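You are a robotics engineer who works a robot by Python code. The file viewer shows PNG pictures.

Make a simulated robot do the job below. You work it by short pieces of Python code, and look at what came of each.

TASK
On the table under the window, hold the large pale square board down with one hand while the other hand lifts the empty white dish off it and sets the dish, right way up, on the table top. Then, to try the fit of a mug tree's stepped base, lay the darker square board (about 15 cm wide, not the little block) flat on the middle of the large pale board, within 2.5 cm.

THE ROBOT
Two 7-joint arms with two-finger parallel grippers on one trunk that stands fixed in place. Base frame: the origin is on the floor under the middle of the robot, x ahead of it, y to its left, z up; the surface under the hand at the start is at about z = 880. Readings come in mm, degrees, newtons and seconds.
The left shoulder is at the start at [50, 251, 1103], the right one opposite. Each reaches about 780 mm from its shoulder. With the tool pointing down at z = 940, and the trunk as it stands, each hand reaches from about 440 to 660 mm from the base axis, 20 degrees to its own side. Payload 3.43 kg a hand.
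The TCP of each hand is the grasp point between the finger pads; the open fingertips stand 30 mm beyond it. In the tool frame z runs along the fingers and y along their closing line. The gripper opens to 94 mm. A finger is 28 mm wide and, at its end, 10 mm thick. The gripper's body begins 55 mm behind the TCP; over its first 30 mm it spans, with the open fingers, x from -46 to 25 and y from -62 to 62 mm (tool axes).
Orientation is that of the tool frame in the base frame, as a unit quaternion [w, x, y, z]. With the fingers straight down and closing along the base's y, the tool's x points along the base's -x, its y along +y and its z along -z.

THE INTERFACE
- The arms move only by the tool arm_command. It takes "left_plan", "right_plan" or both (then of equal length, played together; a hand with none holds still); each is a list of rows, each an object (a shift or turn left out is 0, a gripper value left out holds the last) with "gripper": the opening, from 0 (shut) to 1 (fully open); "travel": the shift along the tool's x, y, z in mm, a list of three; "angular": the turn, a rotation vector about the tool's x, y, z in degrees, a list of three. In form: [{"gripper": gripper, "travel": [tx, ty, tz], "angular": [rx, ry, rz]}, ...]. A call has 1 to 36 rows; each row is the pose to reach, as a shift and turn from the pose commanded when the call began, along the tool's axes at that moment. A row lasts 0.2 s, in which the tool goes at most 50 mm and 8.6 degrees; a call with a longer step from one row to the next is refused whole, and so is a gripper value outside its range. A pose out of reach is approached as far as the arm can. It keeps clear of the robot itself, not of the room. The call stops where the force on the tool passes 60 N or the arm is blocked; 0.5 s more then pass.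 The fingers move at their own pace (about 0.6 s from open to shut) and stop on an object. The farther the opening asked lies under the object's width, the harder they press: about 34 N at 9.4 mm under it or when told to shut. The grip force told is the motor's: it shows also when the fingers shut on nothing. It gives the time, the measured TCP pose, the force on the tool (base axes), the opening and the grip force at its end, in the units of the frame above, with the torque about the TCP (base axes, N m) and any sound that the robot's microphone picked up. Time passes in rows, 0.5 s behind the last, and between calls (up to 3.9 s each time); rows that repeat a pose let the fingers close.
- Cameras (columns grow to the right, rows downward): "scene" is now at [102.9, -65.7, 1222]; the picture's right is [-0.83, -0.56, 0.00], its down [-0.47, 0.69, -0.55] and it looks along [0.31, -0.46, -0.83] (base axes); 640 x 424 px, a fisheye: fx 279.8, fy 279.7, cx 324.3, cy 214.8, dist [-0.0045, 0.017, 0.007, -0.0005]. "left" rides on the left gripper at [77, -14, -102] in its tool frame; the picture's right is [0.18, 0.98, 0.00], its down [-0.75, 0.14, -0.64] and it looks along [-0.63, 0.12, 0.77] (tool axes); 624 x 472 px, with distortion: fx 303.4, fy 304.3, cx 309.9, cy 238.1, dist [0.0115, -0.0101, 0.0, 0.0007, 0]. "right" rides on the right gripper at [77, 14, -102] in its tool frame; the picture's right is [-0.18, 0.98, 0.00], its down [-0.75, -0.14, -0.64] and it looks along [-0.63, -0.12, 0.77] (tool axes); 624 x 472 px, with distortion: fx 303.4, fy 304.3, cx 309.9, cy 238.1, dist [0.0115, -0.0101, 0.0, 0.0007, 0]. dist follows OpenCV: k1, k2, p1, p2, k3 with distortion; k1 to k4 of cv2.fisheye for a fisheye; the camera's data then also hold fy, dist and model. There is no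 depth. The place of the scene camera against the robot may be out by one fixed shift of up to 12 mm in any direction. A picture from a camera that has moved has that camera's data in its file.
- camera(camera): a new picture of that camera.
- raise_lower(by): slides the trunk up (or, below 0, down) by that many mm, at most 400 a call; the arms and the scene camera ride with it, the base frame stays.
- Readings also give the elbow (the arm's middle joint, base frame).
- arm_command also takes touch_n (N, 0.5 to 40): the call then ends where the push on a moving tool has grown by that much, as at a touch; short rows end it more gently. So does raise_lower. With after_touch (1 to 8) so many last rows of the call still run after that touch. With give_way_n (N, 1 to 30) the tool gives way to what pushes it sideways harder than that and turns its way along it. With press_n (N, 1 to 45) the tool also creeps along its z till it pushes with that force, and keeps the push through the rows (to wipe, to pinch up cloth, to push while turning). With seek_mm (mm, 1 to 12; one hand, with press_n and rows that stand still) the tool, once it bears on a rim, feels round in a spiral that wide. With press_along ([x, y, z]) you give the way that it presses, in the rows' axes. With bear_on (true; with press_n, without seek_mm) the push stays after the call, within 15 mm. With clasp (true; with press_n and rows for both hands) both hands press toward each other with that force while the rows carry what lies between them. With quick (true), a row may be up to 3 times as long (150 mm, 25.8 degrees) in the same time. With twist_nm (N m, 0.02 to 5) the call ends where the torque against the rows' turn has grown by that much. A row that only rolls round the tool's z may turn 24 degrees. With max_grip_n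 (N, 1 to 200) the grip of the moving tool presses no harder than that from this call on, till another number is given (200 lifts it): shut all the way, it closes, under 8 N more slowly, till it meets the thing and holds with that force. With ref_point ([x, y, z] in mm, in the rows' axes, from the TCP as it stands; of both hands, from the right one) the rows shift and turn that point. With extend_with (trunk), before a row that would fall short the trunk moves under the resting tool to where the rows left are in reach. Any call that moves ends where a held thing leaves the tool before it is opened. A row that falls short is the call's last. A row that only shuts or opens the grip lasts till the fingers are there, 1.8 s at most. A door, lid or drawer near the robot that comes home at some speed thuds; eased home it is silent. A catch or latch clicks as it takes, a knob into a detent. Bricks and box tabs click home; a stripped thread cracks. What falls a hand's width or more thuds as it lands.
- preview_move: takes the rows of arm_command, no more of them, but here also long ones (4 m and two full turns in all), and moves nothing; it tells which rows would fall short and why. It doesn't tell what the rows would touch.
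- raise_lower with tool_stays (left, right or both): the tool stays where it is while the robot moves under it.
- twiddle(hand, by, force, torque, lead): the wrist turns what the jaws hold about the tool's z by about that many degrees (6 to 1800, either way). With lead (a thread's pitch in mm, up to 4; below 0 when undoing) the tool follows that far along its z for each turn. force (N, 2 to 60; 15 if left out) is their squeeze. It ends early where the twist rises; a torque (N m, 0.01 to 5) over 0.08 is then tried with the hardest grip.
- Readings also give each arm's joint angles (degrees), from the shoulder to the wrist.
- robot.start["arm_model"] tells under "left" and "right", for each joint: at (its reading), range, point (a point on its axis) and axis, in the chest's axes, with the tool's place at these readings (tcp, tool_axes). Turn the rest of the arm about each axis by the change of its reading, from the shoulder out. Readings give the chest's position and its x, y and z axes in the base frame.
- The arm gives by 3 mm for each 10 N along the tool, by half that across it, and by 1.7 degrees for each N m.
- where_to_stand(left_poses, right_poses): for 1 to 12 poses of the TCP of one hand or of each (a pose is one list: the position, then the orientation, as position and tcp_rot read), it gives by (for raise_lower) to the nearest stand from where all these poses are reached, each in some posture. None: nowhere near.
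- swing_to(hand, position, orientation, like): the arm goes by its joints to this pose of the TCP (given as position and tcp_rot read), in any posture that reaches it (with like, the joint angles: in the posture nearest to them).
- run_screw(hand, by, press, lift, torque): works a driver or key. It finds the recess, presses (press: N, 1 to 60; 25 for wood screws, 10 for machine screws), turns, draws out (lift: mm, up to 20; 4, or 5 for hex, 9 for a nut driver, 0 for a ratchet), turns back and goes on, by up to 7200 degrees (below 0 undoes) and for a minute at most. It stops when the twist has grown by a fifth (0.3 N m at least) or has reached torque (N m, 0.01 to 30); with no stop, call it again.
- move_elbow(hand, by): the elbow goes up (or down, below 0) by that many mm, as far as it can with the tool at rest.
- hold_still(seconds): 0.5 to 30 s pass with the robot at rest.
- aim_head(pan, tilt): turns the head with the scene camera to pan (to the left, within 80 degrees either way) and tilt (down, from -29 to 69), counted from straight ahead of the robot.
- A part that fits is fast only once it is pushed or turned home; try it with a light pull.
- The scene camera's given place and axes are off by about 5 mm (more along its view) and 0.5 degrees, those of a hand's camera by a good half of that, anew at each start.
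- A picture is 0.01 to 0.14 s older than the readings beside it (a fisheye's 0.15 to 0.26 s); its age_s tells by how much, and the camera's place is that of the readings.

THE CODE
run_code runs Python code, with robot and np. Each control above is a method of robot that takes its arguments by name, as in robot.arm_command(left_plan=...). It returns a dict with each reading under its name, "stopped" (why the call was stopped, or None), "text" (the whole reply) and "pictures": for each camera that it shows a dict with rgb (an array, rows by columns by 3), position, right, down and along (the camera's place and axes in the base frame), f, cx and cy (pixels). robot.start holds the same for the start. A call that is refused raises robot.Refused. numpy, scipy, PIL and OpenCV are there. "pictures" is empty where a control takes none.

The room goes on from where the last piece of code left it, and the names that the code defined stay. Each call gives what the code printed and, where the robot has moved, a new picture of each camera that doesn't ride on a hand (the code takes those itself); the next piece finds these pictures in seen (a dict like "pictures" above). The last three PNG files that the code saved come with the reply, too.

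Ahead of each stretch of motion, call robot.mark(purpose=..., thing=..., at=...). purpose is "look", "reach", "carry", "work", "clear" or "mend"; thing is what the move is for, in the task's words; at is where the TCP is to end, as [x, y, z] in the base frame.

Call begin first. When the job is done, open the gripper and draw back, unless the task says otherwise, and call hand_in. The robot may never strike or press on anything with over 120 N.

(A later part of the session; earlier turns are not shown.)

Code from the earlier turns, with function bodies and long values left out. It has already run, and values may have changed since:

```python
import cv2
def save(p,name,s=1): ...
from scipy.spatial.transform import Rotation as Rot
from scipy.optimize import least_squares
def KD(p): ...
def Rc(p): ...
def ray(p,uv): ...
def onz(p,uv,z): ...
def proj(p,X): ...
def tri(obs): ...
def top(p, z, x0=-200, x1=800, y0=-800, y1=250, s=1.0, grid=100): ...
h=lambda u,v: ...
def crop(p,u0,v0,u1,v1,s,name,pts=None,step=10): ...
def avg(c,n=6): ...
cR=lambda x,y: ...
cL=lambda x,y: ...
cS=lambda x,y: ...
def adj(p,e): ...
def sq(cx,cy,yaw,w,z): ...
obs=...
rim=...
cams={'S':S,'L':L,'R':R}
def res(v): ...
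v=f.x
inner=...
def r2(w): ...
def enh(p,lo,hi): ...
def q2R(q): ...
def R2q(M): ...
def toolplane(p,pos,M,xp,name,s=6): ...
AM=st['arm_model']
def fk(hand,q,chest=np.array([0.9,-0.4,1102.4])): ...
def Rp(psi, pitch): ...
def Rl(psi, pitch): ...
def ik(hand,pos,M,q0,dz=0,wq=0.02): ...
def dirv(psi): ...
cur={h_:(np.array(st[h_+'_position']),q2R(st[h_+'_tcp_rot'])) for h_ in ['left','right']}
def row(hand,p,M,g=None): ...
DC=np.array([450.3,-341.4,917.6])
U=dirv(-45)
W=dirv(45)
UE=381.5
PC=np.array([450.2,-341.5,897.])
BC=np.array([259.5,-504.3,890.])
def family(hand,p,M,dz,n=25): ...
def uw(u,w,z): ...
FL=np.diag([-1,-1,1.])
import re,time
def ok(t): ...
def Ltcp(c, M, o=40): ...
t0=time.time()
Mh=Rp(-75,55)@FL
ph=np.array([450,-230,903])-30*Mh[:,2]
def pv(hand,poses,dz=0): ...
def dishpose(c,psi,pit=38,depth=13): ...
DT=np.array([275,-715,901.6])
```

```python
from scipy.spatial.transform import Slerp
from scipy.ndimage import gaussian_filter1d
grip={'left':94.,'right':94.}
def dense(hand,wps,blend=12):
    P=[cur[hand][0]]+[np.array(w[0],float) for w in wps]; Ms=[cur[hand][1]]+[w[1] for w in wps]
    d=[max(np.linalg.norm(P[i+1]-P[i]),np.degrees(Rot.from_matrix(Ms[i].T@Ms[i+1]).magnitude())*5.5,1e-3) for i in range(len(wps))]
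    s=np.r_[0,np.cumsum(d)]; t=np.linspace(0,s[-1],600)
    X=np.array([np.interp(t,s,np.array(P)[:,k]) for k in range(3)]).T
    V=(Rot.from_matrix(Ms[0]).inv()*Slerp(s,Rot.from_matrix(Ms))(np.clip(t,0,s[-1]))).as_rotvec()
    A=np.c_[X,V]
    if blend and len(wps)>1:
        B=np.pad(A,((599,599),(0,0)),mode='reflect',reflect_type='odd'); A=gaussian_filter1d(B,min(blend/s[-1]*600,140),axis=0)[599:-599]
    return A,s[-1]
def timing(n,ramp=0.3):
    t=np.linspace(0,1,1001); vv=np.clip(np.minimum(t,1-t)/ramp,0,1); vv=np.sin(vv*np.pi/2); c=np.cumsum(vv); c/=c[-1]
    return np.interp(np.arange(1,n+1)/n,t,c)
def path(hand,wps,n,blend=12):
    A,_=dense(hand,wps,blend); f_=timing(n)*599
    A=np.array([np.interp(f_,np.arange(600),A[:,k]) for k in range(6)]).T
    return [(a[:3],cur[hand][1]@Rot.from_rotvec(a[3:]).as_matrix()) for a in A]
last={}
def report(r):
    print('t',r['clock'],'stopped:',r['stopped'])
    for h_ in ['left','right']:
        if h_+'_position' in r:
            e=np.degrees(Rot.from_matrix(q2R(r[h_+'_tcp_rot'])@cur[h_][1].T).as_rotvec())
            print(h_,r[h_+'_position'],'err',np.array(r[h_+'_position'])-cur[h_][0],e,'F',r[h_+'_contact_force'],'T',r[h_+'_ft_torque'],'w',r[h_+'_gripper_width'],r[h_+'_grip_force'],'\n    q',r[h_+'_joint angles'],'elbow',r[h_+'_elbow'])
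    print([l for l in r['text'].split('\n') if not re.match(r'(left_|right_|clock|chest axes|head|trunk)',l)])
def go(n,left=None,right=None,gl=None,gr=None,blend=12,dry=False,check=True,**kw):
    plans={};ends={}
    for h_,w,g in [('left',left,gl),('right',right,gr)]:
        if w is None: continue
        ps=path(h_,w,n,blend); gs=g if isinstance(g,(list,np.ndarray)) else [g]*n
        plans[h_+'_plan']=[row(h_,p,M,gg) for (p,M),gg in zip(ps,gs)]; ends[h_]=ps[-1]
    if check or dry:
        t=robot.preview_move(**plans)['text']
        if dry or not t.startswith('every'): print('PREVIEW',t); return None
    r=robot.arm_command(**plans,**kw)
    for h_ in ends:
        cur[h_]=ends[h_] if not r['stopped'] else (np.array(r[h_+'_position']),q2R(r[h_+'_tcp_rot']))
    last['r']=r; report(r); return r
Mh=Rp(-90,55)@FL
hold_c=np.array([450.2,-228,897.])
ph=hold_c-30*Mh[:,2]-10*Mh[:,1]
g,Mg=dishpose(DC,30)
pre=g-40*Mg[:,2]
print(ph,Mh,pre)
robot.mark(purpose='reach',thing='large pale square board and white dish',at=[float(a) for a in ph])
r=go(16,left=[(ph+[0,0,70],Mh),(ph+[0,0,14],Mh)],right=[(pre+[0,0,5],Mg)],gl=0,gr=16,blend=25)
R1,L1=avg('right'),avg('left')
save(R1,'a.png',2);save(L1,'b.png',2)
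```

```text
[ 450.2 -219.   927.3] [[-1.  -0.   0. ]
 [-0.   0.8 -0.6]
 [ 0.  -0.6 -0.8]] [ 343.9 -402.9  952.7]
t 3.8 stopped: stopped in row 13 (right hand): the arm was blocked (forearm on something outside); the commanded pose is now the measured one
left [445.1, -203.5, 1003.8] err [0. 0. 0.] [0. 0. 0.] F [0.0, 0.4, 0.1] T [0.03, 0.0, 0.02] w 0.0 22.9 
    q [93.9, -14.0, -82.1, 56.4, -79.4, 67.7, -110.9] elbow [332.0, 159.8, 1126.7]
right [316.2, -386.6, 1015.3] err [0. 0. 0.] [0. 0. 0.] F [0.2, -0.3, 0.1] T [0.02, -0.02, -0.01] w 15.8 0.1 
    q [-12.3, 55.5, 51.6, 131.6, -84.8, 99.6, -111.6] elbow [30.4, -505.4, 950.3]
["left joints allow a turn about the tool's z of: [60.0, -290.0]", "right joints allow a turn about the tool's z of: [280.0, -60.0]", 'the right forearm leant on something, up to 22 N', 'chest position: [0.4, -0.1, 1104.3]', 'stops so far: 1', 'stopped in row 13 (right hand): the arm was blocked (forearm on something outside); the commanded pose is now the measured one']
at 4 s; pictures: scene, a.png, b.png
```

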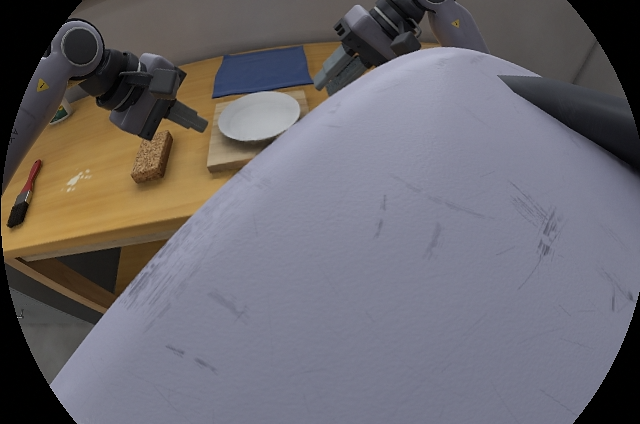

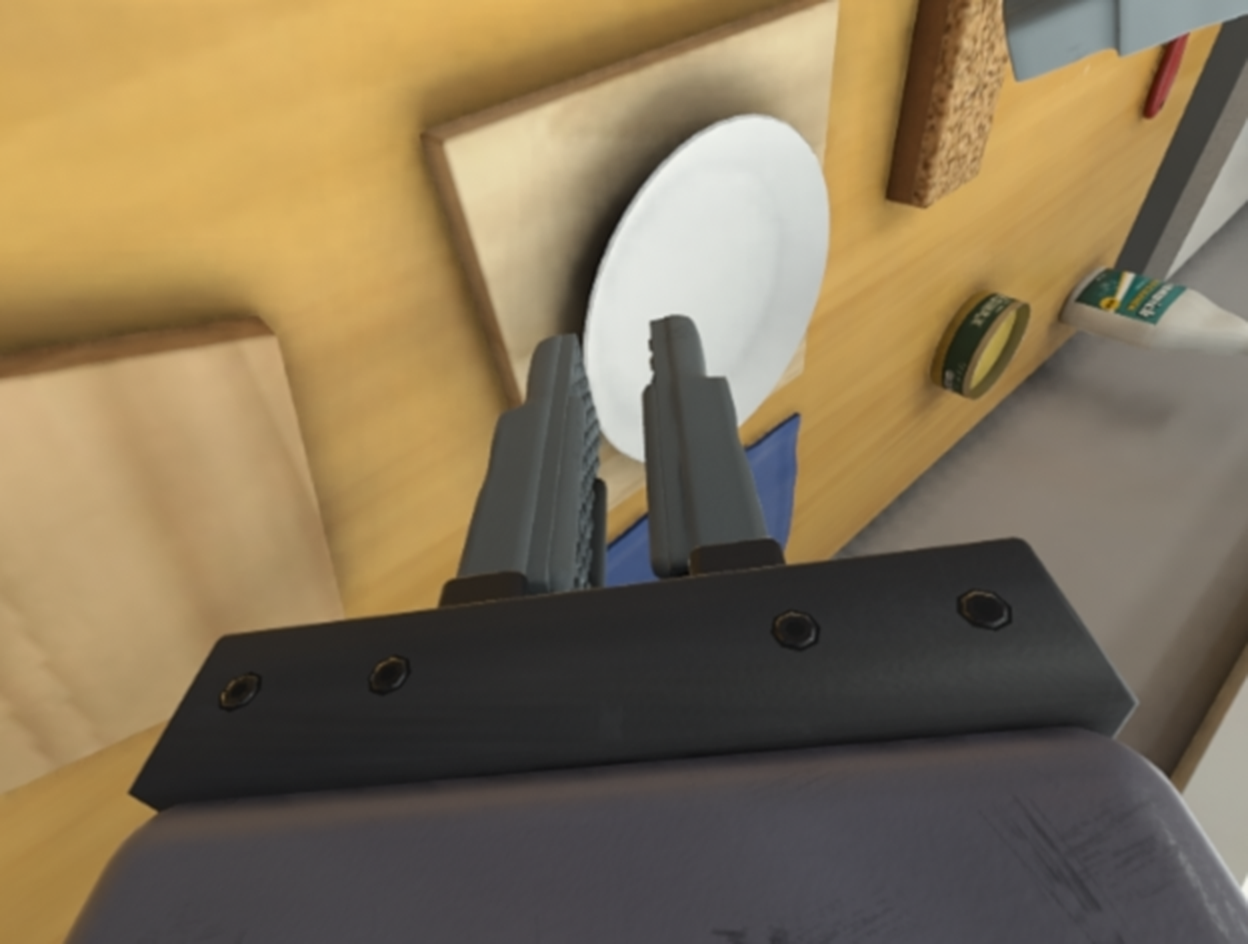

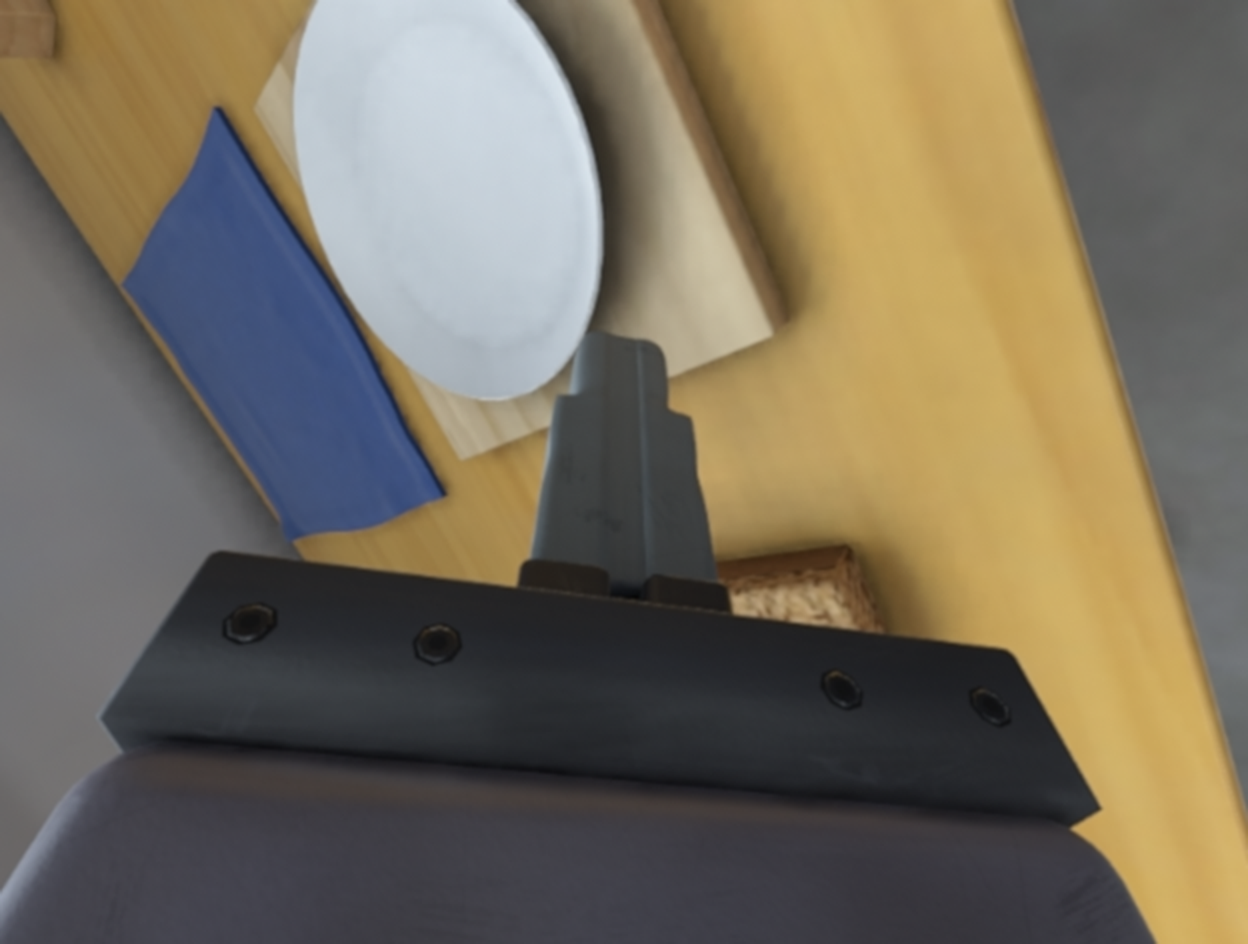

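```python
print(r['text'])
print(robot.preview_move(right_plan=[row('right',pre,Mg)]))
def swivel_scan(hand,p,M,q0,dz,angs=range(-80,71,10)):
    ch=np.array([0.9,-0.4,1102.4+dz]); sh=np.array(AM[hand]['point'][1])+ch; wr=p-190*M[:,2]
    a=(wr-sh)/np.linalg.norm(wr-sh); e1=np.cross(a,[0,0,1.]) if hand=='right' else np.cross([0,0,1.],a); e1/=np.linalg.norm(e1); e2=np.cross(a,e1); e2*=np.sign(e2[2])
    out={}
    angs=list(angs)
    for seq in ([x for x in angs if x>=-30],[x for x in angs if x<-30][::-1]):
        q=np.array(q0,float) if -30 not in out else out[-30][0]
        for s_ in seq:
            d=np.cos(np.radians(s_))*e1+np.sin(np.radians(s_))*e2
            def f(qq):
                pp,Rr,pts=fk(hand,qq,ch); e=pts[3]-sh; e=e-a*(e@a); e/=np.linalg.norm(e)
                return np.r_[pp-p,200*cv2.Rodrigues(Rr@M.T)[0].ravel(),200*(e-d)]
            q=least_squares(f,q,method='lm').x; out[s_]=(q,fk(hand,q,ch)[2][3])
    return out
rgR=np.array(AM['right']['range'])
def show(name,p,M,dz,q0):
    print(name,dz)
    o=swivel_scan('right',p,M,q0,dz)
    for s_ in sorted(o):
        q,e=o[s_]; m=np.minimum(q-rgR[:,0],rgR[:,1]-q)
        if m.min()>-3: print('  ',s_,q.round(),e.round(),'u-edge',round(e@U-UE),'margin',round(m.min()),'cost',round(float((((q-rgR.mean(1))/(rgR[:,1]-rgR[:,0])*2)**2).sum()),2))
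qr=np.array(r['right_joint angles'])
show('now',*cur['right'],0,qr)
for a in [20,30,45]:
    show('grasp%d'%a,*dishpose(DC,a),105,qr)
for b in [-15,5]:
    show('place%d'%b,*dishpose(DT,b),105,qr)
```

```text
clock: 3.8
left_position: [445.1, -203.5, 1003.8]
left_tcp_rot: [-0.001, 0.0, 0.961, -0.277]
left_contact_force: [0.0, 0.4, 0.1]
left_ft_torque: [0.03, 0.0, 0.02]
left_gripper_width: 0.0
left_grip_force: 22.9
left_joint angles: [93.9, -14.0, -82.1, 56.4, -79.4, 67.7, -110.9]
left_elbow: [332.0, 159.8, 1126.7]
right_position: [316.2, -386.6, 1015.3]
right_tcp_rot: [0.171, 0.349, 0.874, 0.292]
right_contact_force: [0.2, -0.3, 0.1]
right_ft_torque: [0.02, -0.02, -0.01]
right_gripper_width: 15.8
right_grip_force: 0.1
right_joint angles: [-12.3, 55.5, 51.6, 131.6, -84.8, 99.6, -111.6]
right_elbow: [30.4, -505.4, 950.3]
left joints allow a turn about the tool's z of: [60.0, -290.0]
right joints allow a turn about the tool's z of: [280.0, -60.0]
the right forearm leant on something, up to 22 N
trunk travel left (down, up): [-319.0, 112.0]
chest position: [0.4, -0.1, 1104.3]
chest axes: [[1.0, 0.0, -0.0001], [0.0, 1.0, 0.0001], [0.0001, -0.0001, 1.0]]
head pan, tilt: [-55.9, 56.3]
stops so far: 1
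stopped in row 13 (right hand): the arm was blocked (forearm on something outside); the commanded pose is now the measured one
{'stopped': None, 'text': 'every row is in reach', 'every row is in reach': '', 'pictures': {}}
now 0
   -30 [ -39.   64.   67.  132.  -78.   84. -113.] [ -14. -527. 1008.] u-edge -19 margin 12 cost 2.68
grasp20 105
   -80 [ -10.    2.   40.  128. -130.   86. -134.] [  14. -277.  913.] u-edge -176 margin 16 cost 3.24
   -70 [ -16.    9.   36.  128. -127.   79. -128.] [ -12. -311.  922.] u-edge -170 margin 16 cost 2.99
   -60 [ -21.   17.   32.  128. -124.   71. -123.] [ -33. -347.  938.] u-edge -159 margin 16 cost 2.78
   -50 [ -26.   24.   29.  128. -122.   64. -117.] [ -49. -383.  959.] u-edge -145 margin 16 cost 2.6
   -40 [ -30.   32.   27.  128. -121.   56. -112.] [ -59. -417.  985.] u-edge -128 margin 16 cost 2.45
   -30 [ -35.   40.   25.  128. -120.   48. -106.] [ -62. -449. 1015.] u-edge -108 margin 16 cost 2.33
   -20 [ -40.   48.   24.  128. -121.   40.  -99.] [ -60. -478. 1049.] u-edge -85 margin 16 cost 2.26
grasp30 105
   -30 [ -32.   42.   28.  120. -103.   53. -125.] [ -46. -459. 1016.] u-edge -89 margin 24 cost 2.17
   -20 [ -37.   50.   26.  120. -100.   44. -123.] [ -46. -485. 1050.] u-edge -71 margin 24 cost 2.09
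   -10 [ -44.   58.   26.  120.  -97.   36. -121.] [ -41. -508. 1085.] u-edge -51 margin 22 cost 2.07
   0 [ -52.   65.   28.  120.  -94.   27. -119.] [ -29. -526. 1122.] u-edge -30 margin 14 cost 2.11
   10 [ -64.   73.   35.  120.  -89.   18. -118.] [ -13. -539. 1159.] u-edge -9 margin 2 cost 2.28
grasp45 105
   -80 [   3.   15.   43.  106. -116.  103. -154.] [  79. -342.  925.] u-edge -83 margin 12 cost 2.89
   -70 [  -3.   21.   39.  106. -110.   96. -151.] [  54. -370.  934.] u-edge -81 margin 19 cost 2.64
   -60 [  -8.   27.   35.  106. -104.   88. -148.] [  32. -399.  949.] u-edge -77 margin 24 cost 2.43
   -50 [ -13.   34.   31.  106.  -98.   80. -147.] [  15. -427.  969.] u-edge -69 margin 25 cost 2.24
   -40 [ -18.   41.   28.  106.  -92.   72. -146.] [   2. -454.  994.] u-edge -59 margin 26 cost 2.09
   -30 [ -22.   48.   25.  106.  -87.   64. -146.] [  -6. -478. 1022.] u-edge -47 margin 26 cost 1.98
   -20 [ -28.   55.   23.  106.  -80.   56. -147.] [  -8. -500. 1054.] u-edge -34 margin 25 cost 1.91
   -10 [ -33.   63.   22.  106.  -73.   48. -150.] [  -6. -519. 1088.] u-edge -18 margin 22 cost 1.89
   0 [ -41.   70.   22.  106.  -64.   40. -154.] [   3. -534. 1123.] u-edge -2 margin 18 cost 1.94
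   10 [ -52.   77.   27.  106.  -52.   33. -161.] [  16. -544. 1158.] u-edge 14 margin 11 cost 2.13
place-15 105
   -80 [  -8.   22.   87.   91. -123.   88. -150.] [  14. -379.  940.] u-edge -103 margin 22 cost 2.8
   -70 [ -16.   22.   83.   91. -116.   81. -146.] [ -19. -382.  948.] u-edge -124 margin 26 cost 2.66
   -60 [ -23.   23.   78.   91. -110.   75. -143.] [ -49. -387.  962.] u-edge -143 margin 29 cost 2.53
   -50 [ -31.   25.   74.   91. -104.   68. -141.] [ -77. -395.  979.] u-edge -157 margin 31 cost 2.42
   -40 [ -38.   27.   71.   91.  -98.   61. -140.] [-102. -404. 1001.] u-edge -168 margin 28 cost 2.34
   -30 [ -45.   30.   67.   91.  -91.   54. -139.] [-121. -415. 1027.] u-edge -174 margin 21 cost 2.28
   -20 [ -53.   33.   64.   91.  -84.   46. -139.] [-136. -427. 1055.] u-edge -176 margin 13 cost 2.24
   -10 [ -60.   36.   61.   91.  -76.   39. -141.] [-145. -440. 1085.] u-edge -173 margin 6 cost 2.24
   0 [ -68.   39.   58.   91.  -65.   32. -145.] [-148. -454. 1116.] u-edge -166 margin -2 cost 2.28
place5 105
   -80 [  -8.   38.   88.   65. -118.   99. -171.] [  20. -451.  988.] u-edge -49 margin 1 cost 2.95
   -70 [ -15.   38.   84.   65. -109.   94. -169.] [  -3. -452.  993.] u-edge -64 margin 3 cost 2.8
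   -60 [ -21.   39.   79.   65. -101.   88. -168.] [ -26. -455. 1003.] u-edge -78 margin 4 cost 2.68
   -50 [ -28.   40.   75.   65.  -92.   83. -167.] [ -46. -459. 1016.] u-edge -89 margin 5 cost 2.58
   -40 [ -35.   42.   71.   65.  -84.   78. -167.] [ -63. -464. 1032.] u-edge -98 margin 5 cost 2.5
   -30 [ -42.   44.   67.   65.  -75.   72. -168.] [ -77. -471. 1051.] u-edge -103 margin 4 cost 2.46
   -20 [ -48.   46.   63.   65.  -66.   67. -170.] [ -88. -478. 1072.] u-edge -105 margin 2 cost 2.44
   -10 [ -55.   49.   60.   65.  -56.   62. -173.] [ -94. -486. 1094.] u-edge -104 margin -1 cost 2.45
at 4 s; pictures: scene
```

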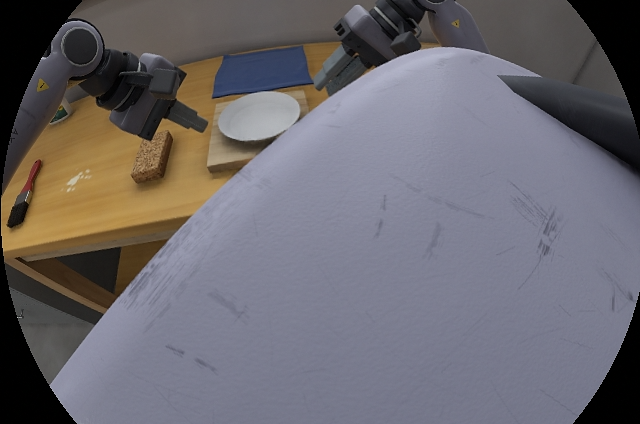

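```python
t=pv('left',[(cur['left'][0],cur['left'][1]),(ph+[0,0,14],Mh),(ph-[0,0,10],Mh)],100); print(t)
if t=='OK':
    robot.mark(purpose='mend',thing='right elbow clear of the table',at=[float(a) for a in cur['right'][0]+[0,0,100]])
    r=robot.raise_lower(by=100,tool_stays='left')
    for h_ in cur: cur[h_]=(np.array(r[h_+'_position']),q2R(r[h_+'_tcp_rot']))
    report(r)
crop(R1,190,0,440,250,5,'a.png')
crop(L1,100,0,410,260,4,'b.png')
crop(R1,0,140,200,410,4,'c.png')
```

```text
left : row 3 (row 3: the arm would meet the robot's body; short by 16.0 mm and 0.0 degrees; the last pose is in reach with the trunk moved by -100.0 m
at 4 s; pictures: scene, a.png, b.png, c.png
```

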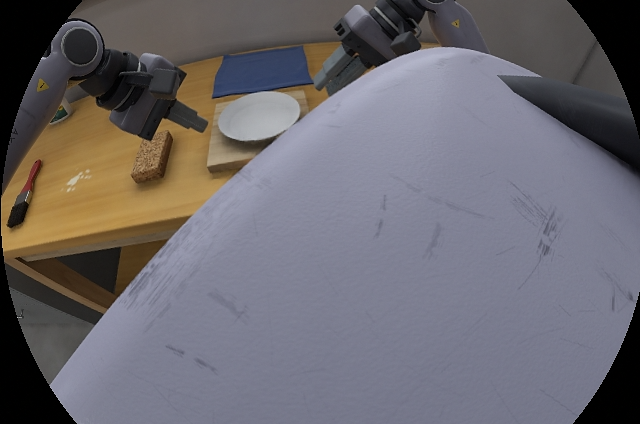

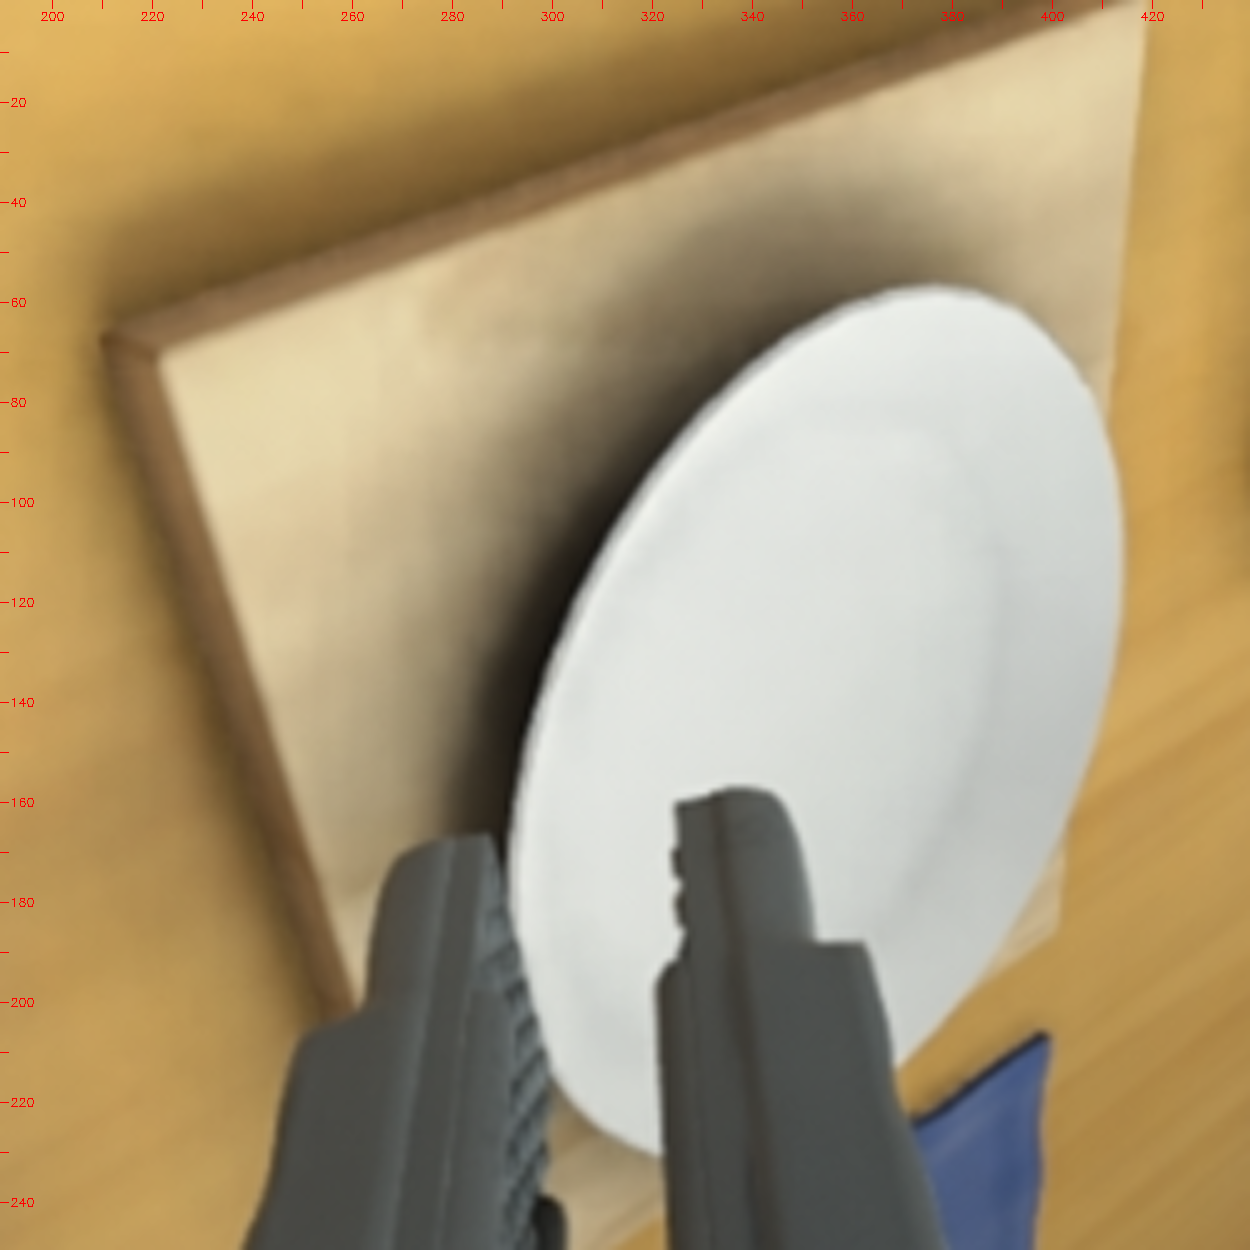

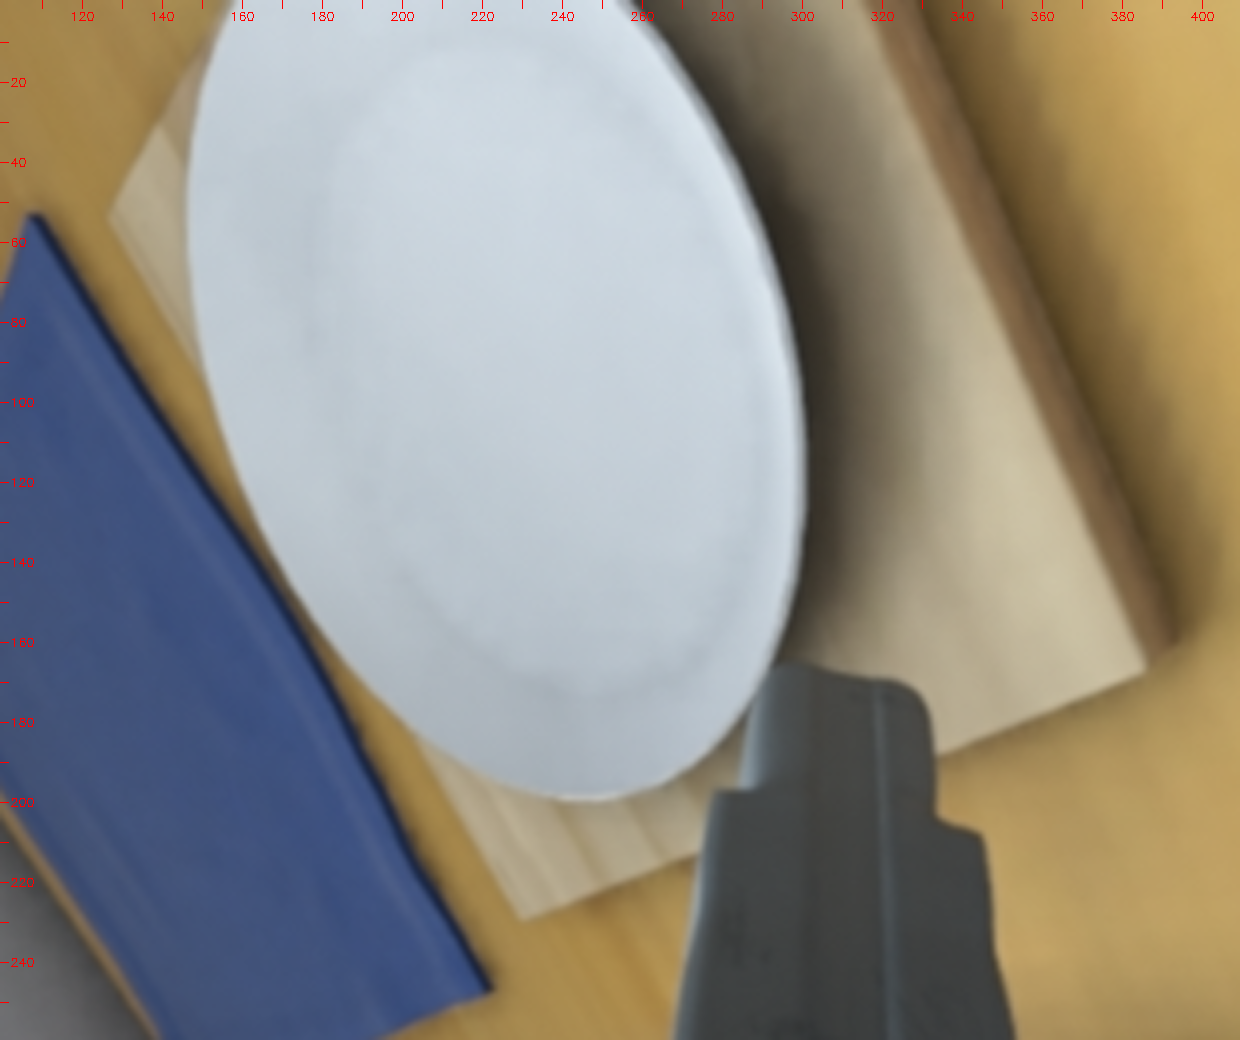

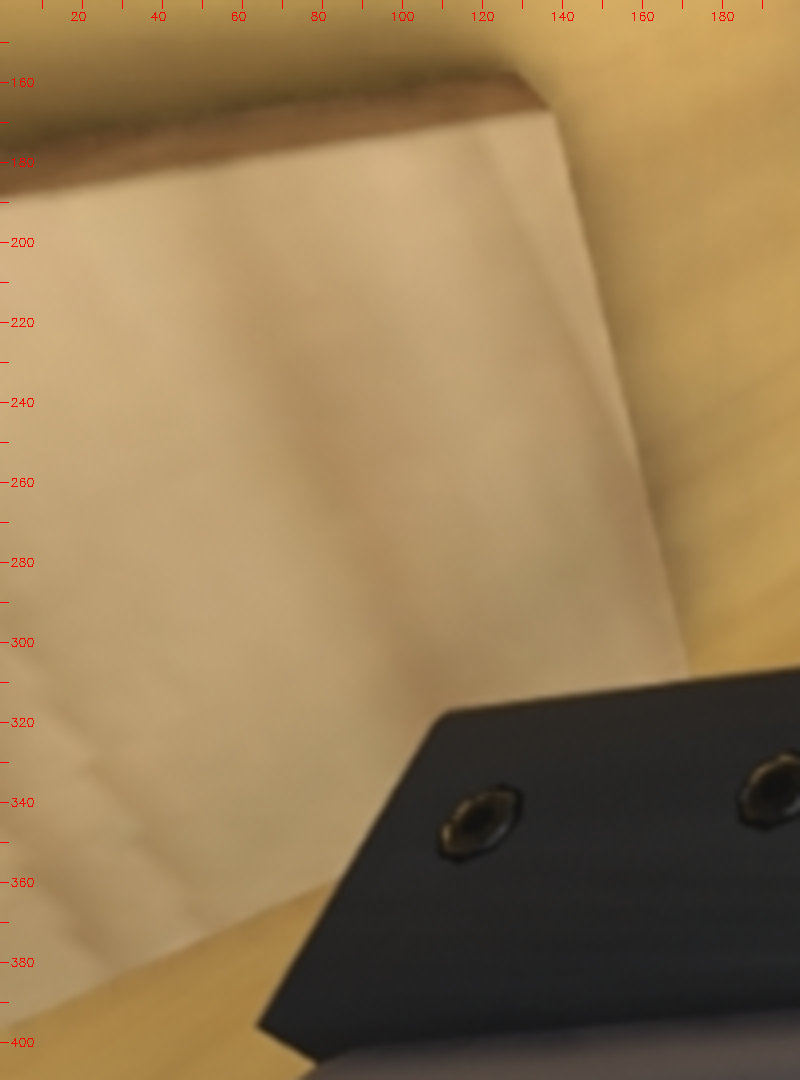

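```python
def adjc(p,e):
    q=dict(p); B=Rc(p); q['position']=np.array(p['position'])+B@e[:3]
    B2=B@Rot.from_rotvec(np.radians(e[3:6])).as_matrix()
    q['right'],q['down'],q['along']=B2.T
    return q
def cc(u0,v0,s): return lambda x,y:(x/s+u0-.5,y/s+v0-.5)
a1,b1,c1=cc(190,0,5),cc(100,0,4),cc(0,140,4)
cams.update(R1=R1,L1=L1)
obs2=obs+[('R1',2,1,a1(157,357)),('R1',2,0,a1(100,338)),('R1',0,1,a1(1060,932)),('L1',3,1,b1(106,216)),('L1',0,1,b1(522,922)),('L1',1,1,b1(1148,669)),('L1',1,0,b1(1180,642))]
obsD=[('R',0,1,cR(675,465)),('R',1,1,cR(315,88)),('R',2,1,cR(66,410)),('R',1,0,cR(340,78)),('R1',0,1,c1(553,109)),('R1',0,0,c1(516,70))]
edgD=[('R1',0,1,c1(0,198)),('R1',3,0,c1(690,675)),('R1',2,3,c1(0,1031)),('R1',2,3,c1(330,880))]
rim['R1']=[a1(*q) for q in [(509,870),(528,710),(590,565),(700,405),(830,305),(940,283),(1040,325),(1105,420),(1124,550),(1105,715),(1045,885),(930,1032),(640,1152),(555,1080)]]
rim['L1']=[b1(*q) for q in [(228,15),(188,190),(210,400),(290,590),(420,738),(580,800),(700,765),(785,640),(808,480),(785,275),(720,120),(640,12)]]
inner['R1']=[a1(*q) for q in [(850,415),(940,440),(1000,560),(1005,680),(965,810),(900,920)]]
inner['L1']=[b1(*q) for q in [(315,220),(322,380),(400,570),(490,660),(590,692),(690,665),(745,560),(755,430),(715,240),(620,90)]]
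def resb(v):
    E={'S':v[17:23],'L':v[23:29],'R':v[29:35]}
    C={k:adjc(cams[k],E[k[0]]) for k in cams}
    r=[]
    for k,i,t,uv in obs2: r+=list((proj(C[k],sq(v[0],v[1],v[2],v[3],v[4] if t else v[5])[i])[0]-uv)/0.7)
    for k,i,t,uv in obsD: r+=list((proj(C[k],sq(v[10],v[11],v[12],v[13],v[14] if t else v[5])[i])[0]-uv)/0.7)
    Q=sq(*v[10:15])
    for k,i,j,uv in edgD: r.append(np.cross(Q[j]-Q[i],onz(C[k],uv,v[14])-Q[i])[2]/v[13]/0.6)
    for k in rim:
        X=onz(C[k],rim[k],v[9]); r+=list((np.hypot(X[:,0]-v[6],X[:,1]-v[7])-v[8])/1.0)
    for k in inner:
        X=onz(C[k],inner[k],v[16]); r+=list((np.hypot(X[:,0]-v[6],X[:,1]-v[7])-v[15])/3.0)
    r+=list(v[17:20]/7)+list(v[20:23]/.4)+list(v[23:26]/2.5)+list(v[26:29]/.3)+list(v[29:32]/2.5)+list(v[32:35]/.3)
    return np.array(r)
f=least_squares(resb,np.r_[v[:10],259.5,-504.3,74,133,899,58,903,np.zeros(18)]); vb=f.x
sd=np.sqrt(np.diag(np.linalg.inv(f.jac.T@f.jac)))
print('pale',vb[:6],'dish',vb[6:10],'dark',vb[10:15],'inner',vb[15:17]);print(sd[:17]);print(vb[17:].reshape(3,6).round(2).tolist(),f.cost,np.abs(f.fun).max())
EC={'scene':vb[17:23],'left':vb[23:29],'right':vb[29:35]}
for psi,pit in [(-90,50),(-90,45),(-80,50),(-80,45),(-75,50)]:
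    M=Rp(psi,pit)@FL; p=hold_c-30*M[:,2]-10*M[:,1]
    print(psi,pit,pv('left',[(cur['left'][0],cur['left'][1]),(p+[0,0,14],M),(p-[0,0,15],M)],100))
```

```text
pale [ 448.4 -341.1   -0.2  191.2  901.3  885.3] dish [ 448.3 -340.7   77.3  922.1] dark [ 259.7 -501.2   73.6  131.5  903.8] inner [ 58.3 908.1]
[1.5 0.7 0.1 0.9 1.5 1.7 1.5 0.7 0.3 1.4 1.  1.1 0.2 0.7 1.7 0.7 1.6]
[[-9.81, -1.17, 4.79, -0.47, -0.12, 0.09], [-2.18, -1.99, -0.65, 0.07, 0.22, -0.25], [2.05, 0.56, -0.81, -0.29, -0.42, 0.14]] 24.36305167103139 2.5355040869583263
-90 50 OK
-90 45 OK
-80 50 OK
-80 45 OK
-75 50 OK
at 4 s; pictures: scene
```

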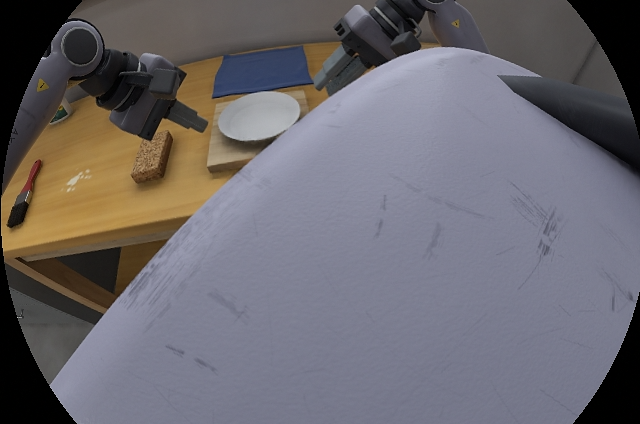

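```python
robot.mark(purpose='mend',thing='right elbow clear of the table',at=[float(a) for a in cur['right'][0]+[0,0,100]])
r=robot.raise_lower(by=100,tool_stays='left')
for h_ in cur: cur[h_]=(np.array(r[h_+'_position']),q2R(r[h_+'_tcp_rot']))
report(r)
DC=np.array([448.3,-340.7,922.1]); PC=np.array([448.4,-341.1,901.3]); ZT=885.3
qr=np.array(r['right_joint angles'])
g,Mg=dishpose(DC,25); pre=g-25*Mg[:,2]
for p,M in path('right',[(pre,Mg)],4): show('p',p,M,100,qr)
```

```text
t 5.8 stopped: None
left [445.0, -203.1, 1003.3] err [0. 0. 0.] [0. 0. 0.] F [0.4, -0.1, 0.0] T [0.01, -0.03, 0.01] w 0.0 23.4 
    q [83.8, -13.4, -89.2, 57.4, -84.3, 58.6, -112.8] elbow [332.5, 163.8, 1172.3]
right [315.7, -386.3, 1114.4] err [0. 0. 0.] [0. 0. 0.] F [0.4, 0.5, 0.5] T [-0.02, -0.03, -0.02] w 15.8 0.0 
    q [-12.3, 55.4, 51.5, 131.6, -84.9, 99.6, -111.7] elbow [29.2, -505.3, 1050.3]
['chest position: [-0.4, -0.0, 1204.7]', 'stops so far: 1']
p 100
   -70 [   5.   36.   46.  133.  -99.  117. -115.] [  85. -436.  971.] u-edge -13 margin -2 cost 2.92
   -60 [  -4.   42.   47.  133.  -95.  107. -114.] [  51. -461.  990.] u-edge -19 margin 8 cost 2.75
   -50 [ -13.   48.   50.  133.  -92.   98. -113.] [  21. -482. 1016.] u-edge -26 margin 11 cost 2.64
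   -40 [ -24.   53.   54.  133.  -88.   89. -113.] [  -6. -500. 1048.] u-edge -32 margin 11 cost 2.6
   -30 [ -38.   58.   61.  133.  -84.   80. -114.] [ -28. -514. 1085.] u-edge -38 margin 11 cost 2.66
   -20 [ -55.   62.   71.  133.  -80.   70. -115.] [ -45. -523. 1126.] u-edge -44 margin 11 cost 2.83
p 100
   -80 [   3.   19.   48.  134. -114.  116. -126.] [  80. -362.  927.] u-edge -69 margin -1 cost 3.3
   -70 [  -4.   25.   46.  134. -109.  107. -122.] [  47. -390.  938.] u-edge -72 margin 8 cost 3.06
   -60 [ -11.   31.   46.  134. -105.   98. -119.] [  17. -418.  957.] u-edge -74 margin 10 cost 2.87
   -50 [ -19.   38.   46.  134. -101.   89. -117.] [ -10. -444.  983.] u-edge -74 margin 10 cost 2.72
   -40 [ -28.   44.   47.  134.  -98.   80. -116.] [ -33. -468. 1015.] u-edge -73 margin 10 cost 2.63
   -30 [ -38.   50.   50.  134.  -95.   71. -115.] [ -50. -489. 1052.] u-edge -71 margin 10 cost 2.6
   -20 [ -50.   55.   56.  134.  -91.   61. -114.] [ -61. -505. 1093.] u-edge -67 margin 10 cost 2.66
   -10 [ -64.   60.   64.  134.  -87.   52. -114.] [ -66. -518. 1136.] u-edge -62 margin 2 cost 2.82
p 100
   -80 [  -4.   10.   48.  131. -121.  103. -133.] [  45. -315.  911.] u-edge -127 margin 12 cost 3.33
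   -70 [ -11.   16.   45.  131. -117.   95. -129.] [  13. -346.  922.] u-edge -127 margin 13 cost 3.09
   -60 [ -17.   22.   42.  131. -113.   87. -125.] [ -14. -377.  940.] u-edge -125 margin 13 cost 2.88
   -50 [ -24.   29.   41.  131. -109.   78. -122.] [ -37. -407.  964.] u-edge -120 margin 13 cost 2.72
   -40 [ -31.   36.   40.  131. -106.   69. -119.] [ -55. -436.  993.] u-edge -112 margin 13 cost 2.59
   -30 [ -38.   43.   40.  131. -103.   61. -116.] [ -66. -463. 1028.] u-edge -101 margin 13 cost 2.51
   -20 [ -47.   49.   42.  131. -101.   52. -114.] [ -72. -486. 1066.] u-edge -88 margin 13 cost 2.49
   -10 [ -57.   56.   46.  131.  -98.   42. -112.] [ -71. -506. 1106.] u-edge -74 margin 9 cost 2.54
p 100
   -80 [  -7.    5.   47.  128. -123.   96. -137.] [  28. -293.  908.] u-edge -154 margin 16 cost 3.3
   -70 [ -13.   12.   43.  128. -119.   88. -132.] [  -2. -325.  918.] u-edge -153 margin 16 cost 3.05
   -60 [ -20.   18.   40.  128. -115.   80. -128.] [ -28. -357.  935.] u-edge -149 margin 16 cost 2.84
   -50 [ -26.   25.   38.  128. -112.   71. -124.] [ -49. -389.  957.] u-edge -141 margin 16 cost 2.67
   -40 [ -32.   32.   36.  128. -110.   63. -120.] [ -64. -420.  985.] u-edge -129 margin 16 cost 2.53
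   -30 [ -38.   39.   35.  128. -107.   54. -117.] [ -73. -450. 1017.] u-edge -115 margin 16 cost 2.43
   -20 [ -45.   47.   35.  128. -105.   45. -114.] [ -75. -476. 1052.] u-edge -98 margin 16 cost 2.38
   -10 [ -53.   54.   37.  128. -104.   37. -110.] [ -72. -499. 1090.] u-edge -79 margin 13 cost 2.39
   0 [ -63.   61.   41.  128. -103.   28. -106.] [ -61. -518. 1129.] u-edge -59 margin 3 cost 2.48
at 6 s; pictures: scene
```

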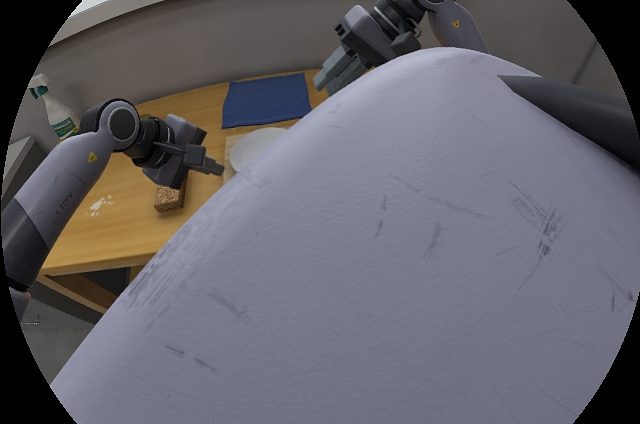

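```python
R1b=avg('right'); save(R1b,'c.png',2)
Mh=Rp(-90,48)@FL
hold_c=np.array([448.6,-228,901.3]); ph=hold_c-30*Mh[:,2]-10*Mh[:,1]
robot.mark(purpose='reach',thing='large pale square board',at=[float(a) for a in ph])
r=go(11,left=[(ph+[0,0,7],Mh)],right=[(pre+[0,0,3],Mg)],gr=16)
if r and not r['stopped']:
    robot.mark(purpose='work',thing='large pale square board',at=[float(a) for a in ph])
    r=robot.arm_command(left_plan=[row('left',cur['left'][0]-[0,0,d],Mh) for d in (3,5,7,9,11,13,15)],touch_n=2.5)
    cur['left']=(np.array(r['left_position']),q2R(r['left_tcp_rot'])); report(r)
    print('tip',cur['left'][0]+cur['left'][1]@[0,10,30])
    if r['stopped']:
        r=robot.arm_command(left_plan=[{'travel':[0,0,0]}]*3,press_n=10,press_along=[float(a) for a in cur['left'][1].T@[0,0,-1]],bear_on=True)
        report(r)
R2,L2=avg('right'),avg('left')
save(R2,'a.png',2);save(L2,'b.png',2)
```

```text
t 8.2 stopped: None
left [449.6, -215.4, 937.8] err [ 1.  -0.   0.5] [0.5 0.1 0.1] F [0.7, -0.1, 0.4] T [0.01, -0.02, -0.01] w 0.0 23.3 
    q [72.5, -12.5, -89.6, 54.2, -85.9, 46.0, -121.4] elbow [323.8, 167.3, 1117.2]
right [348.6, -388.3, 949.8] err [ 1.  -0.6 -1.2] [ 0.2  0.1 -0.1] F [0.4, 1.2, -1.3] T [0.01, -0.03, 0.0] w 15.8 0.0 
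    q [-24.1, 23.8, 38.0, 128.1, -112.8, 73.2, -124.6] elbow [-44.8, -380.1, 953.4]
["left joints allow a turn about the tool's z of: [50.0, -300.0]", "right joints allow a turn about the tool's z of: [180.0, -50.0]", 'chest position: [-0.3, -0.2, 1204.4]', 'stops so far: 1']
t 10.1 stopped: stopped in row 7 (left hand): the force on the tool changed by as much as was asked; the commanded pose now lies on the row's line, as far along as the tool got
left [448.4, -215.7, 927.9] err [0. 0. 0.] [0. 0. 0.] F [-0.2, 0.5, -0.2] T [-0.02, -0.03, 0.0] w 0.0 23.1 
    q [71.3, -13.0, -89.9, 53.1, -86.1, 45.3, -122.5] elbow [320.2, 162.3, 1113.0]
right [346.9, -388.5, 950.5] err [-0.7 -0.8 -0.5] [ 0.1  0.  -0.1] F [0.2, 0.6, 0.2] T [0.02, -0.03, 0.03] w 15.8 0.2 
    q [-24.0, 23.9, 38.1, 128.1, -112.8, 73.3, -124.5] elbow [-44.7, -384.6, 956.5]
["left joints allow a turn about the tool's z of: [50.0, -300.0]", 'chest position: [-0.4, -0.1, 1204.4]', 'stops so far: 1', "stopped in row 7 (left hand): the force on the tool changed by as much as was asked; the commanded pose now lies on the row's line, as far along as the tool got"]
tip [ 448.3 -228.1  898.8]
t 10.8 stopped: None
left [448.3, -215.5, 927.7] err [-0.1  0.2 -0.2] [-0.4 -0.1 -0.1] F [-1.0, 3.1, 11.4] T [-0.1, 0.02, -0.01] w 0.0 22.8 
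    q [71.0, -12.9, -89.8, 53.0, -86.0, 44.9, -123.0] elbow [319.7, 165.8, 1112.2]
right [346.4, -388.1, 950.9] err [-1.2 -0.4 -0.1] [ 0.1  0.  -0.1] F [0.2, 0.5, 0.1] T [-0.03, -0.02, 0.02] w 15.8 0.1 
    q [-24.0, 23.9, 38.0, 128.1, -112.8, 73.3, -124.6] elbow [-44.7, -384.6, 956.5]
["left joints allow a turn about the tool's z of: [40.0, -300.0]", 'chest position: [-0.8, 0.2, 1204.2]', 'stops so far: 1']
at 11 s; pictures: scene, c.png, a.png, b.png
```

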